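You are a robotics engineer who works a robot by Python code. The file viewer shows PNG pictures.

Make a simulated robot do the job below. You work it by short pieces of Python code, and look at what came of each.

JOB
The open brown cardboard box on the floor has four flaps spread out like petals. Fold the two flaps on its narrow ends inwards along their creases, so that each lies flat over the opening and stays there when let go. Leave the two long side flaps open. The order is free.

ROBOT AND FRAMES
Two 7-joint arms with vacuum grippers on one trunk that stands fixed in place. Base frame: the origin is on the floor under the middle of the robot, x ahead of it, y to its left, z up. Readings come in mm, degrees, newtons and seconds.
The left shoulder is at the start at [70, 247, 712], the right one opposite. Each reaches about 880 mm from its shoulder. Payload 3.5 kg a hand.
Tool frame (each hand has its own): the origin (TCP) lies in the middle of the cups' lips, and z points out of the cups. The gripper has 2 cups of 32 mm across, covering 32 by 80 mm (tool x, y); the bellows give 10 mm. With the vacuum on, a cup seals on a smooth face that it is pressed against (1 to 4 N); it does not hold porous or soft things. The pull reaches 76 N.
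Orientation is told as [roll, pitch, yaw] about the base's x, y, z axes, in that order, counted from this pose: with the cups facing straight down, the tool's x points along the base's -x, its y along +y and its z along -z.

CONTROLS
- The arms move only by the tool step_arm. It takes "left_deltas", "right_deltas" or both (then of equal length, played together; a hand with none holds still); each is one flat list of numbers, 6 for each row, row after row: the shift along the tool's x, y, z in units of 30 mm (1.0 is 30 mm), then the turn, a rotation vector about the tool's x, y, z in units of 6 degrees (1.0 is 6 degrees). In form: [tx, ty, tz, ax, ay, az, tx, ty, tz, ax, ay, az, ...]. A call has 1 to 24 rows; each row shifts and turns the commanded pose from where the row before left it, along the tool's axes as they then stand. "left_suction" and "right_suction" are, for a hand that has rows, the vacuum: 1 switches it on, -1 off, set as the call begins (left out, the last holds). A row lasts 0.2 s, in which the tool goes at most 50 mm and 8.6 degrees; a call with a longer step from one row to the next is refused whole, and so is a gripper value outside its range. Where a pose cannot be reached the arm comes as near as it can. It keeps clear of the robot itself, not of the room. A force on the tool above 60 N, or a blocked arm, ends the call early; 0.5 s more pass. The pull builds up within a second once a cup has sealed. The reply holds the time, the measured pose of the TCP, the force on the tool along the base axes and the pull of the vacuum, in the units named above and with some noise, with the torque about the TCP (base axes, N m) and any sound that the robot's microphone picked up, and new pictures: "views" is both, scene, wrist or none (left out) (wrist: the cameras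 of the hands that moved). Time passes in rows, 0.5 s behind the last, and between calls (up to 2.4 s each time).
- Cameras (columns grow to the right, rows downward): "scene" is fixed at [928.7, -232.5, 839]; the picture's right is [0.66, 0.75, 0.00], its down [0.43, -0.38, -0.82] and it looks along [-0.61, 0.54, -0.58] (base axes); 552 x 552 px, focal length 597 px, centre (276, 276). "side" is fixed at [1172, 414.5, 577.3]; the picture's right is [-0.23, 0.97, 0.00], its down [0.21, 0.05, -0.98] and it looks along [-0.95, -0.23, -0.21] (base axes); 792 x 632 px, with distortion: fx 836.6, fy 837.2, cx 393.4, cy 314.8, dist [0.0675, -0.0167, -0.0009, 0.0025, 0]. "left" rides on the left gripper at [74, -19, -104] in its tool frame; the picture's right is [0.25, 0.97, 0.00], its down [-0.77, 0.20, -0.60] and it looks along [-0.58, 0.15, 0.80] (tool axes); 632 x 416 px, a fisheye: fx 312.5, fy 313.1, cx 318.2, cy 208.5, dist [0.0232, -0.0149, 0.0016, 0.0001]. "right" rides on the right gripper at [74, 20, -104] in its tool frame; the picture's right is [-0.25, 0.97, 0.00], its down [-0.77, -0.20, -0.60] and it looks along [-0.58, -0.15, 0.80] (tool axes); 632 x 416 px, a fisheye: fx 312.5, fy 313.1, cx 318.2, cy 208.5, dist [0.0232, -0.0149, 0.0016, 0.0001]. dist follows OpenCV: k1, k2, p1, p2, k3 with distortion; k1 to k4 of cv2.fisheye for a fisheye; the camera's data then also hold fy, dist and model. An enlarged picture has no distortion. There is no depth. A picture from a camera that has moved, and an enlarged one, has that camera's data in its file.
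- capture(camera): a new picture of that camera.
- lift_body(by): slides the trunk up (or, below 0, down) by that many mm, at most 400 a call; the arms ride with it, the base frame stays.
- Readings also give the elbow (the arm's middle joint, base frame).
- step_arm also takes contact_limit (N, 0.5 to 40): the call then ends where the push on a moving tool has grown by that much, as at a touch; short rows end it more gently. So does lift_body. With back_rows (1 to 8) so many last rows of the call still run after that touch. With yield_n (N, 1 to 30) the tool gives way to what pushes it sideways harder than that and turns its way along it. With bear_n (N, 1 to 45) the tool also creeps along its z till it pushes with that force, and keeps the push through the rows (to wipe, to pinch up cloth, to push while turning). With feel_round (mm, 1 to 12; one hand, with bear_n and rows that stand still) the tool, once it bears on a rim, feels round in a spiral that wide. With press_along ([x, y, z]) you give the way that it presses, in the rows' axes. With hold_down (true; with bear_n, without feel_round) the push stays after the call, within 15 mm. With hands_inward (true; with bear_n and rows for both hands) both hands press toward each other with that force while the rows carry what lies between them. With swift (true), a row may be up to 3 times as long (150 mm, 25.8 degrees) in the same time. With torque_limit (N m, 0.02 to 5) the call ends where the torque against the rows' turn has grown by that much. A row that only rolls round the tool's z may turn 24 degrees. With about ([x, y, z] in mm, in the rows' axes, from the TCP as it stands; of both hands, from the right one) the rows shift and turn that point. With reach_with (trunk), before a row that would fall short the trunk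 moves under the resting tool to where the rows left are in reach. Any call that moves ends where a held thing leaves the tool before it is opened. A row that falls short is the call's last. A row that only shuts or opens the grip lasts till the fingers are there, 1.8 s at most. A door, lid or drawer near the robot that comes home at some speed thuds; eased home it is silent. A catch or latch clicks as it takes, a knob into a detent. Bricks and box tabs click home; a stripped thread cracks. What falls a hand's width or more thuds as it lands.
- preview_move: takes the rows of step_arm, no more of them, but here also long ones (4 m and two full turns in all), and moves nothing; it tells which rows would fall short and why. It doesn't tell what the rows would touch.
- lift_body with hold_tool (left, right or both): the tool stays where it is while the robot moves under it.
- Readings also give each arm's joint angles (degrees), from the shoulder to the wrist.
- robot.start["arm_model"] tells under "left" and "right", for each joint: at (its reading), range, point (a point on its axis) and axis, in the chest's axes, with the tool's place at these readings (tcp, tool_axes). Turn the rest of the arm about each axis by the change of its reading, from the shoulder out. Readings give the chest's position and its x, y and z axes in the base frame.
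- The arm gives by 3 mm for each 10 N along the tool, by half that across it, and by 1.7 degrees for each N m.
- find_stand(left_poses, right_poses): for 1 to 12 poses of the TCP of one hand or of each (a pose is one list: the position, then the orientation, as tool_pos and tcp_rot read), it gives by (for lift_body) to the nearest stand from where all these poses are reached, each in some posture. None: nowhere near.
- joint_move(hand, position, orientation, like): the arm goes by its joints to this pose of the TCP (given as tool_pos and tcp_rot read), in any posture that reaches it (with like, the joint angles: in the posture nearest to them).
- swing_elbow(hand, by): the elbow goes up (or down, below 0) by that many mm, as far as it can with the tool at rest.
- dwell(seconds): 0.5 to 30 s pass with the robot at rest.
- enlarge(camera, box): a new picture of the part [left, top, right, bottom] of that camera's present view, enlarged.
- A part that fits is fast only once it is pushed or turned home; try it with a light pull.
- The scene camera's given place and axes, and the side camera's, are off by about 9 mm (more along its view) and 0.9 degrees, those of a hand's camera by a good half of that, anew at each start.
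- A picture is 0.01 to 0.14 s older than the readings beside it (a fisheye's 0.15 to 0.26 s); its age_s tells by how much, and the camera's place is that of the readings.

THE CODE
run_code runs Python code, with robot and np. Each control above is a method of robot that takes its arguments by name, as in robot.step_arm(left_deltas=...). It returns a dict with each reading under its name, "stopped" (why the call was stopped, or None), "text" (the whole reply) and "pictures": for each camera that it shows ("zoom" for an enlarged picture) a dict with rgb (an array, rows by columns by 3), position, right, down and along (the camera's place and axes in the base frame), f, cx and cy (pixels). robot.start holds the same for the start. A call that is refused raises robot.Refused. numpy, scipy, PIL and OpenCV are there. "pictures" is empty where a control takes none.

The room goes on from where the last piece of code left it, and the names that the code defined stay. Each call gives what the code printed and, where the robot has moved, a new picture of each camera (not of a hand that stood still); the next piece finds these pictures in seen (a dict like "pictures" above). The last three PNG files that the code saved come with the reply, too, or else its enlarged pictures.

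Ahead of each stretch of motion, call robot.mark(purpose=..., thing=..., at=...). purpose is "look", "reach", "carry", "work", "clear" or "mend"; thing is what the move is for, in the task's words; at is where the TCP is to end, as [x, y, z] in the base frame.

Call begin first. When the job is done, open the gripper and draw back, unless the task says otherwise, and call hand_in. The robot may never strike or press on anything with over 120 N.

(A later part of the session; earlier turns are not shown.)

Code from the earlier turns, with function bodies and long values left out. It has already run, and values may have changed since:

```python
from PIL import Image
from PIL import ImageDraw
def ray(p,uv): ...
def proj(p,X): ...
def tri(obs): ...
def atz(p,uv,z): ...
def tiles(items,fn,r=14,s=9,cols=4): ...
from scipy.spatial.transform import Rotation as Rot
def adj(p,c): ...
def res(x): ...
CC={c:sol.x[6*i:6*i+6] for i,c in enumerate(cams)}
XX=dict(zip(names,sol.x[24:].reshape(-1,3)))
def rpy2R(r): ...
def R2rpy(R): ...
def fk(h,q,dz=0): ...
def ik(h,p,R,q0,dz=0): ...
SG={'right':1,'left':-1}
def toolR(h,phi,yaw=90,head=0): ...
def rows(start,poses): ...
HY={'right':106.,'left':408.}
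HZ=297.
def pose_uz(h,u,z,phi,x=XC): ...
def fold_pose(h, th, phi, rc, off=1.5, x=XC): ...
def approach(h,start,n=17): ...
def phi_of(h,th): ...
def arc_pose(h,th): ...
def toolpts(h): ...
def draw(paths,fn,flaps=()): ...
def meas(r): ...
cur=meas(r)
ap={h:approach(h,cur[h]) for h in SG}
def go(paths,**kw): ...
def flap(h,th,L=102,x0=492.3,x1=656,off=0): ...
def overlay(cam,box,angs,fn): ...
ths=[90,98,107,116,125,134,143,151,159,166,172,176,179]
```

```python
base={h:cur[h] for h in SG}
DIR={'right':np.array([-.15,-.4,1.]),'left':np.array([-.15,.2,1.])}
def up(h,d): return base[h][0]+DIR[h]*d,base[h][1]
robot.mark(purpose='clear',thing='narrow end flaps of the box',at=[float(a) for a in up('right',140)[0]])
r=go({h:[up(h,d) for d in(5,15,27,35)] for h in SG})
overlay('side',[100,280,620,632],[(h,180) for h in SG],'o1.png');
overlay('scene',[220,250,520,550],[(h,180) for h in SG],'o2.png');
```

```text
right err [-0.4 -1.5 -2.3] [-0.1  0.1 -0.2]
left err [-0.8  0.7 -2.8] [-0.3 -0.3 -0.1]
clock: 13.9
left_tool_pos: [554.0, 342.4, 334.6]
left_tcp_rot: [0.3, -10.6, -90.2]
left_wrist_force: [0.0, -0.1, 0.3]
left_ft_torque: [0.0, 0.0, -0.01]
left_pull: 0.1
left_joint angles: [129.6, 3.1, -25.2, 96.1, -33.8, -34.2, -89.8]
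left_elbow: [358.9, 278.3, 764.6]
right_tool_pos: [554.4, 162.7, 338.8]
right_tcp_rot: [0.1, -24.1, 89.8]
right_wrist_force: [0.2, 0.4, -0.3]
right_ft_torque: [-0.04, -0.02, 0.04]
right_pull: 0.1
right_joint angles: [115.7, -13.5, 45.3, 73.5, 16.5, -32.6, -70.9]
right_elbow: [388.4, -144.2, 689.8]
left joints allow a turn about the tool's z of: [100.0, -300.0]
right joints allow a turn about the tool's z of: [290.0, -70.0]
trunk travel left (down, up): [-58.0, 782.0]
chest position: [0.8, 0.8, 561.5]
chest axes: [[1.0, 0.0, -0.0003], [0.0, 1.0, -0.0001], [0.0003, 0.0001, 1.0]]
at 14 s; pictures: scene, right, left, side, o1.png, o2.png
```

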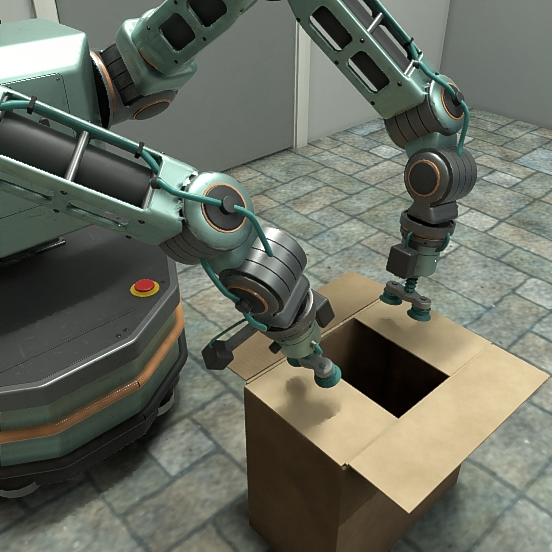

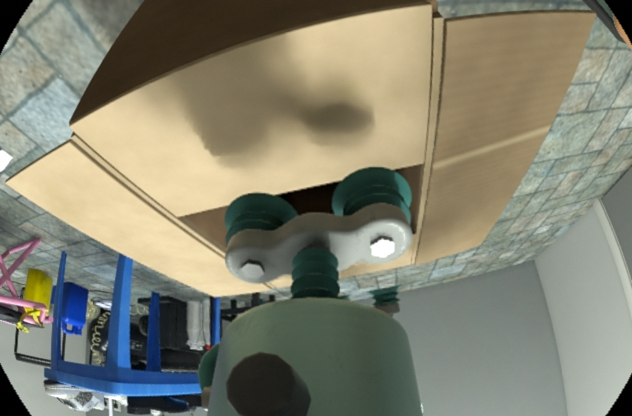

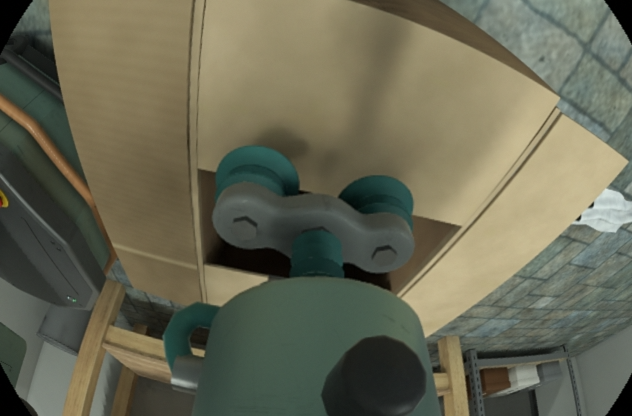

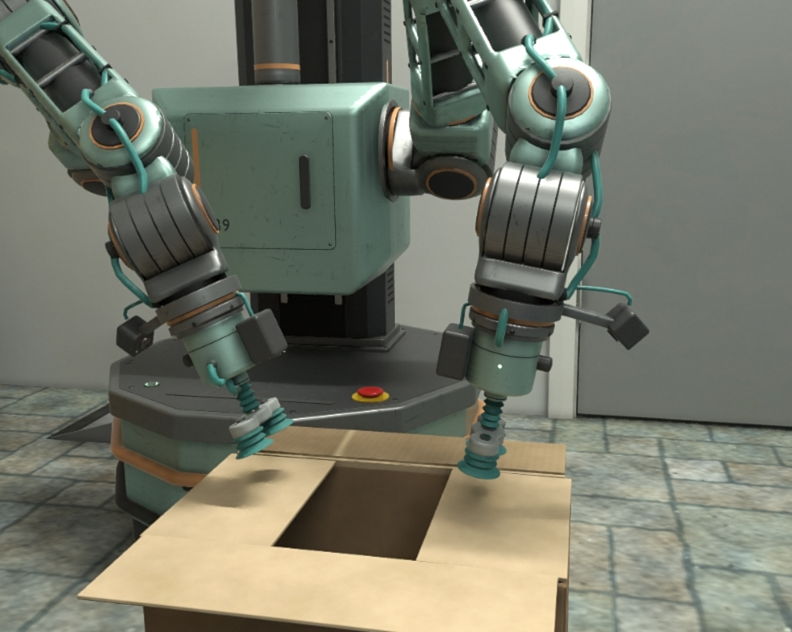

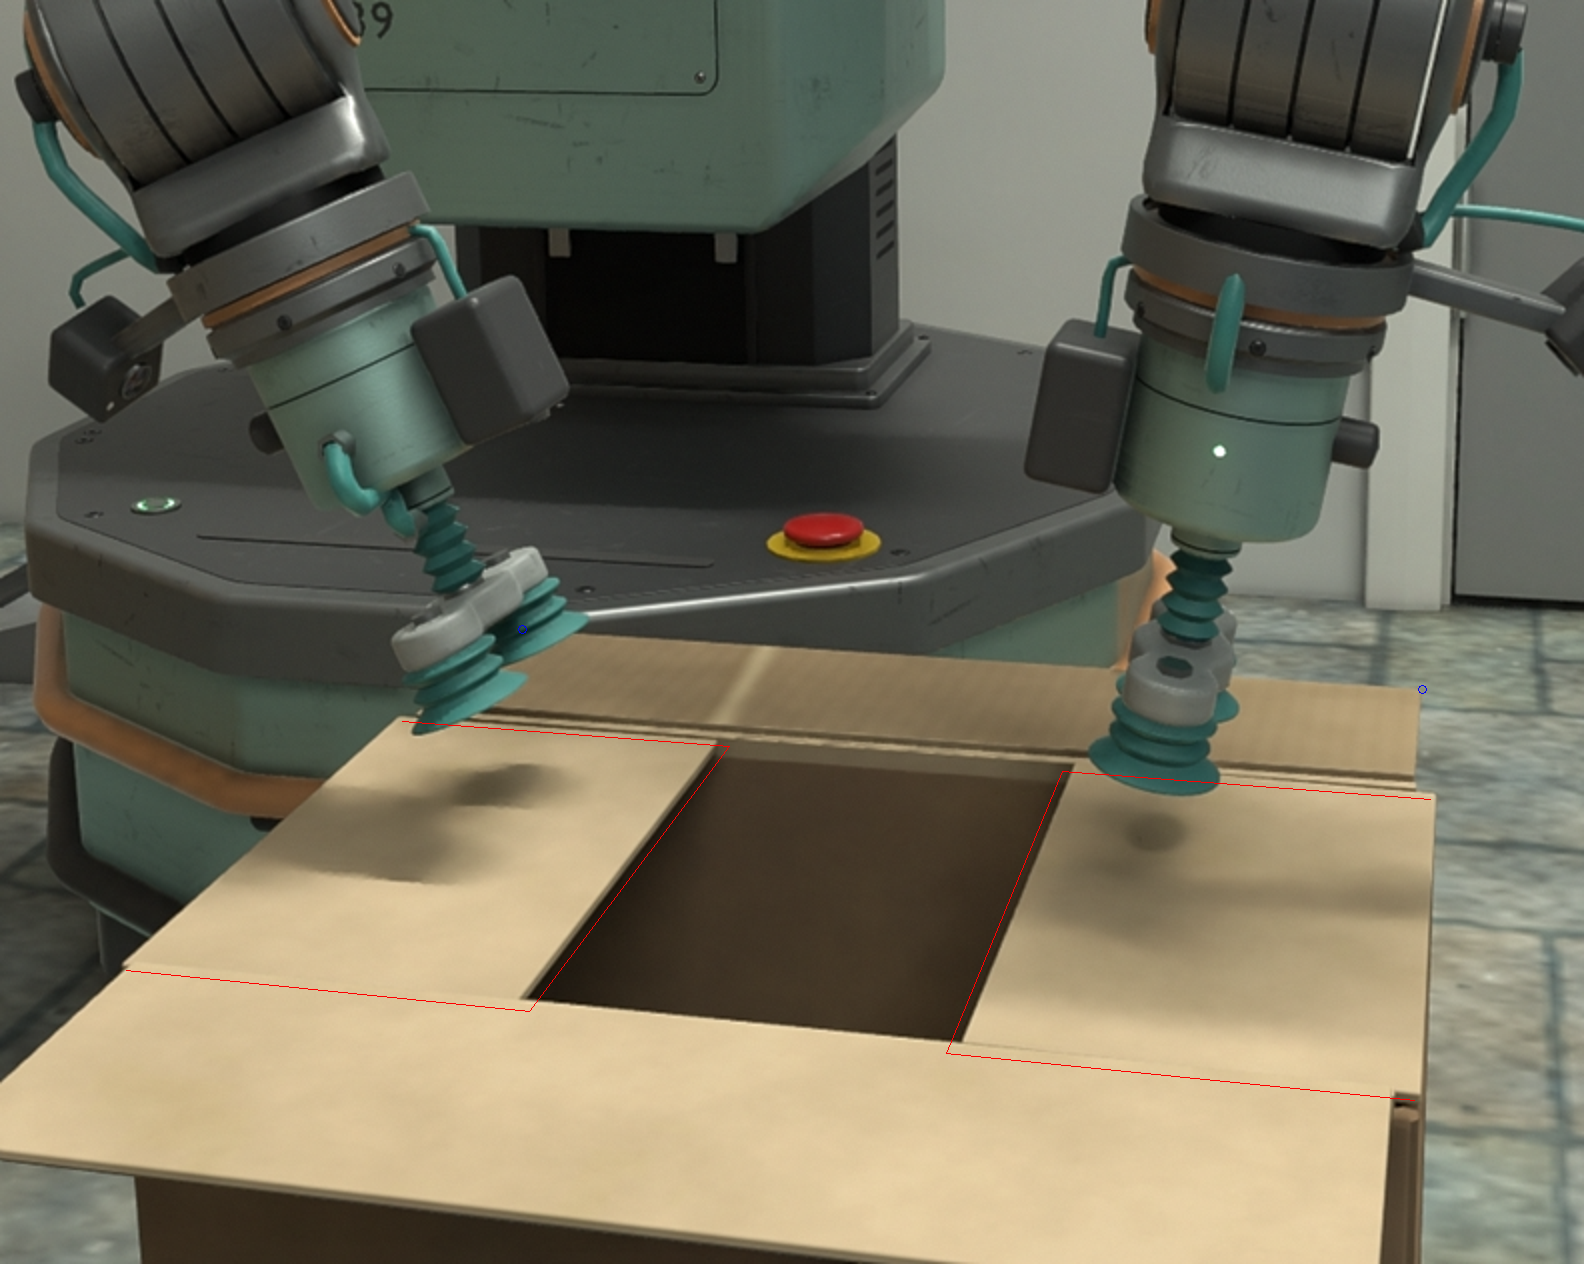

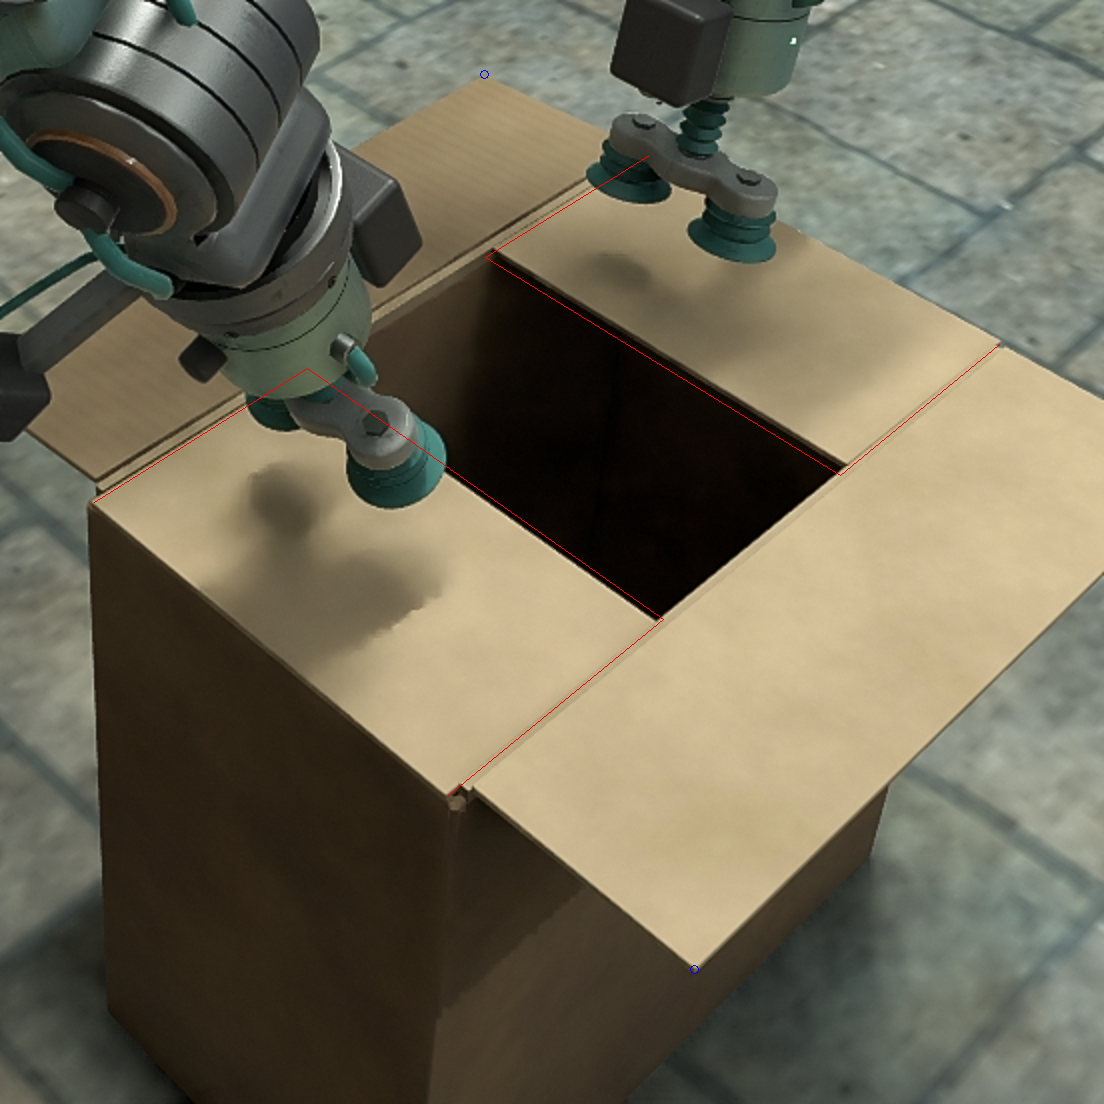

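```python
r=go({h:[up(h,d) for d in(48,72,100,126,140)] for h in SG})
overlay('side',[100,280,620,632],[(h,180) for h in SG],'o1.png');
```

```text
right err [-1.1  0.  -1.4] [-0.1  0.1 -0.2]
left err [ 0.1 -1.  -0.2] [-0.3 -0.4 -0.1]
clock: 15.4
left_tool_pos: [539.1, 361.7, 442.2]
left_tcp_rot: [0.4, -10.6, -90.2]
left_wrist_force: [-0.2, 0.4, 0.2]
left_ft_torque: [0.0, 0.02, 0.0]
left_pull: 0.0
left_joint angles: [142.4, 3.3, -29.1, 97.3, -36.7, -46.1, -89.0]
left_elbow: [310.3, 281.2, 829.1]
right_tool_pos: [537.9, 122.2, 444.7]
right_tcp_rot: [0.1, -24.1, 89.8]
right_wrist_force: [0.3, 0.2, 0.1]
right_ft_torque: [-0.03, -0.02, 0.03]
right_pull: 0.0
right_joint angles: [128.7, -4.7, 50.1, 83.8, 18.9, -38.2, -69.2]
right_elbow: [359.4, -193.7, 767.6]
left joints allow a turn about the tool's z of: [100.0, -300.0]
right joints allow a turn about the tool's z of: [270.0, -120.0]
trunk travel left (down, up): [-58.0, 782.0]
chest position: [0.7, 0.8, 561.3]
chest axes: [[1.0, 0.0, -0.0002], [0.0, 1.0, -0.0002], [0.0002, 0.0002, 1.0]]
at 15 s; pictures: scene, right, left, side, o1.png
```

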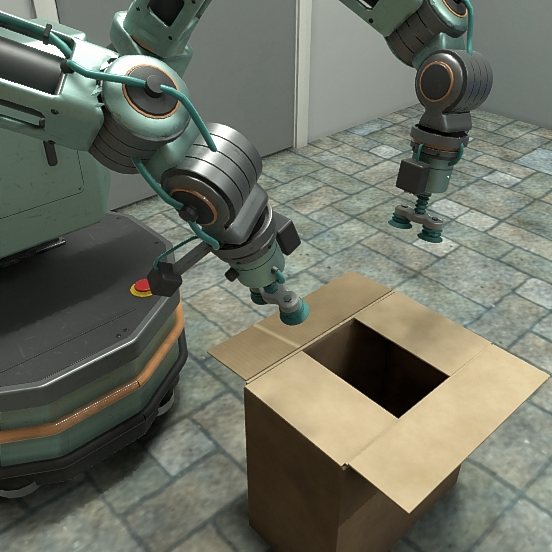

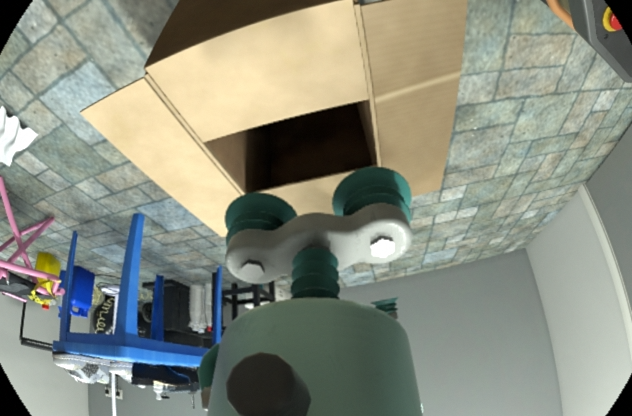

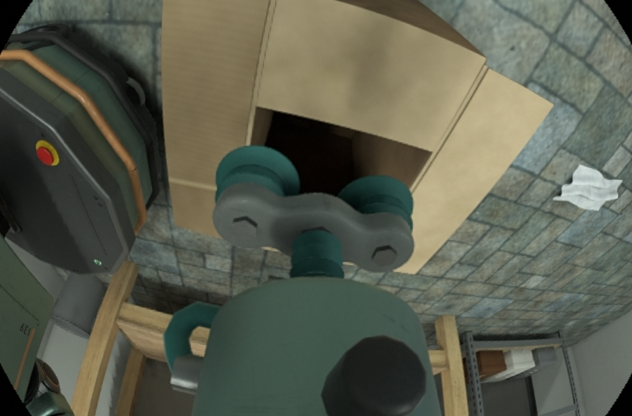

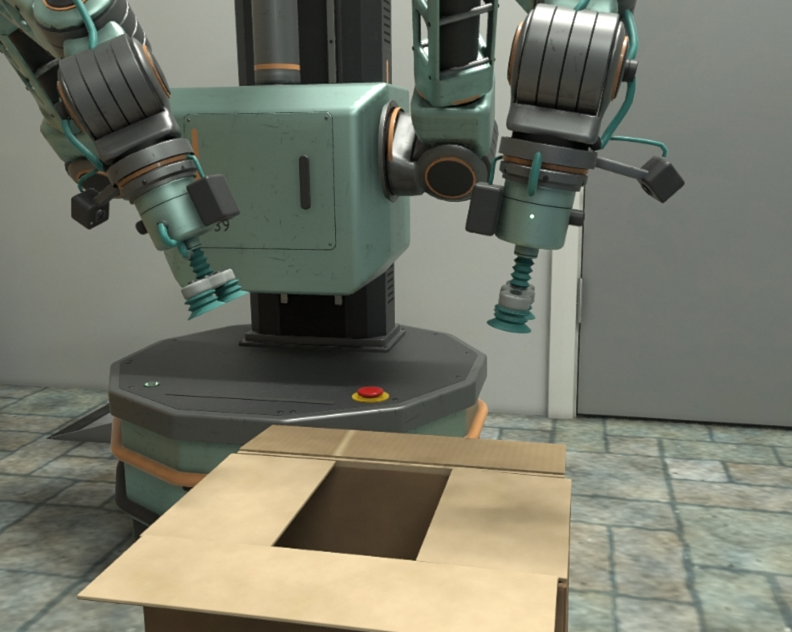

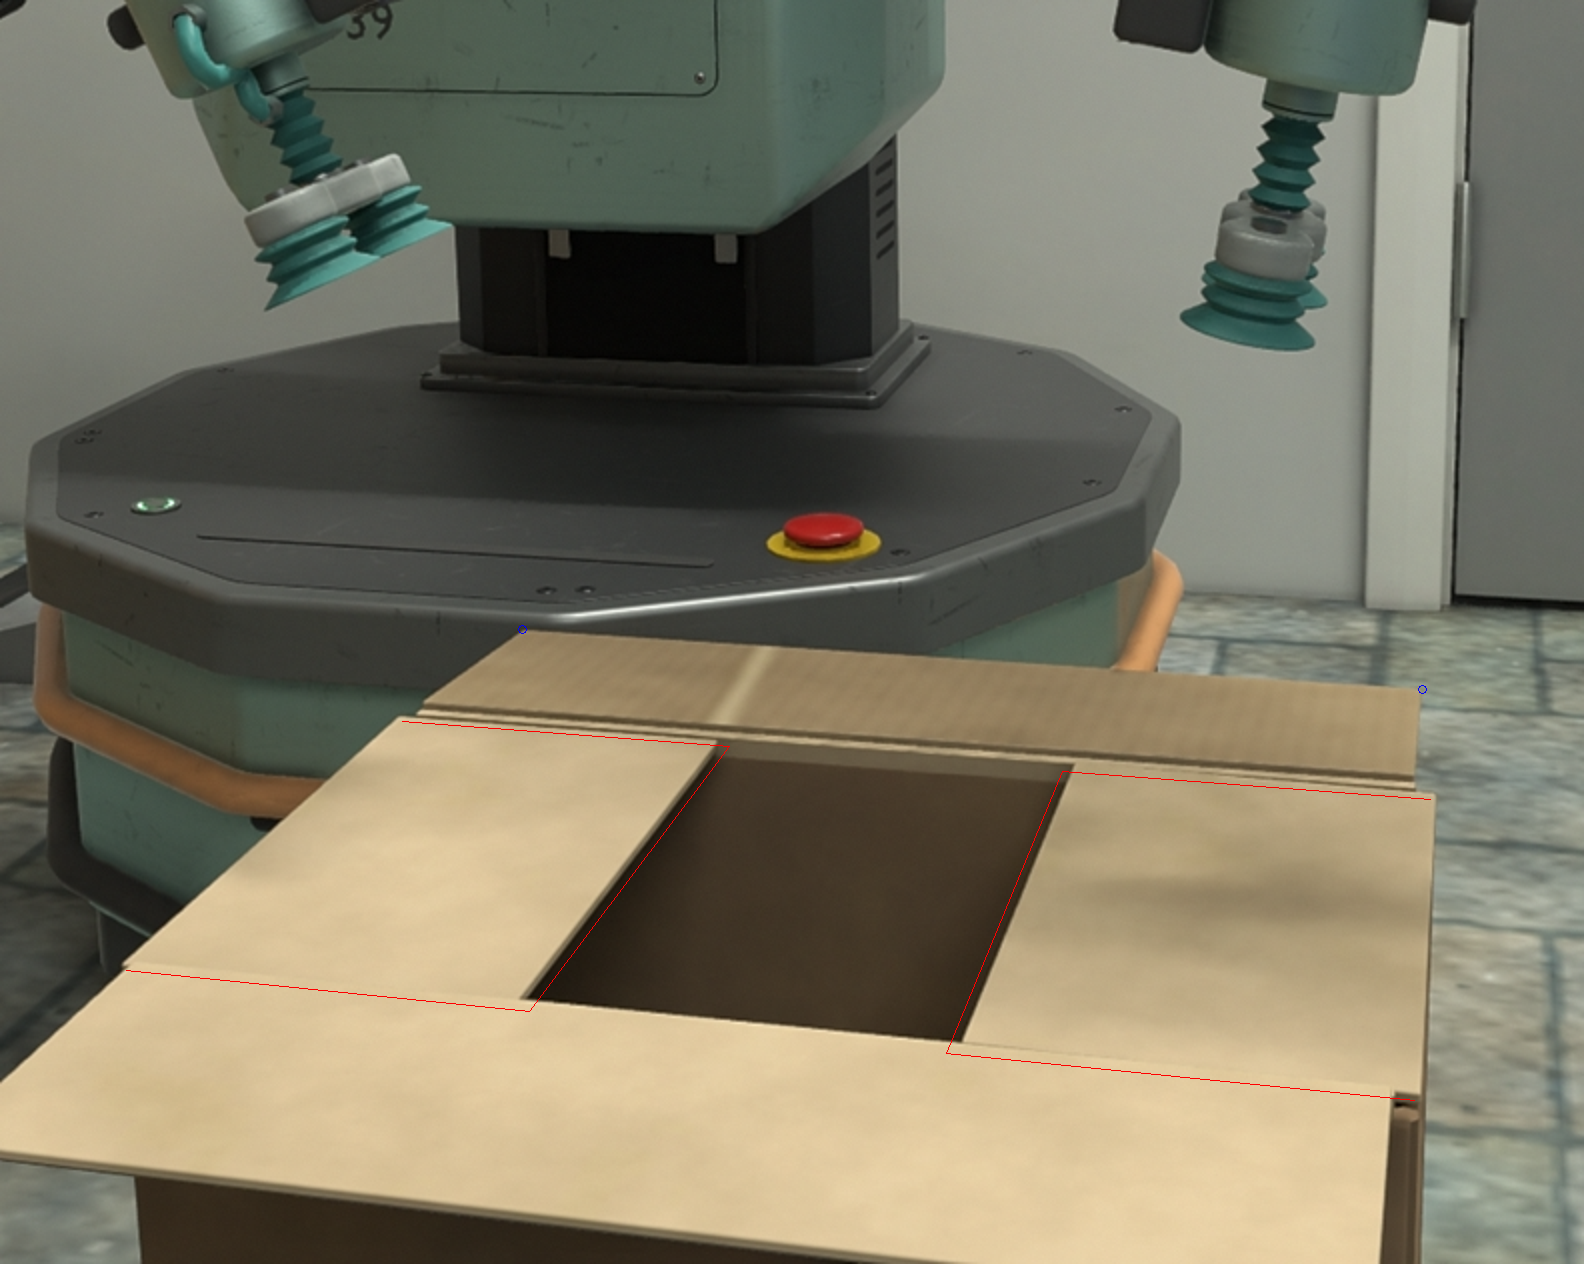

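Request:
hand_in()

```text
Handed in.
```

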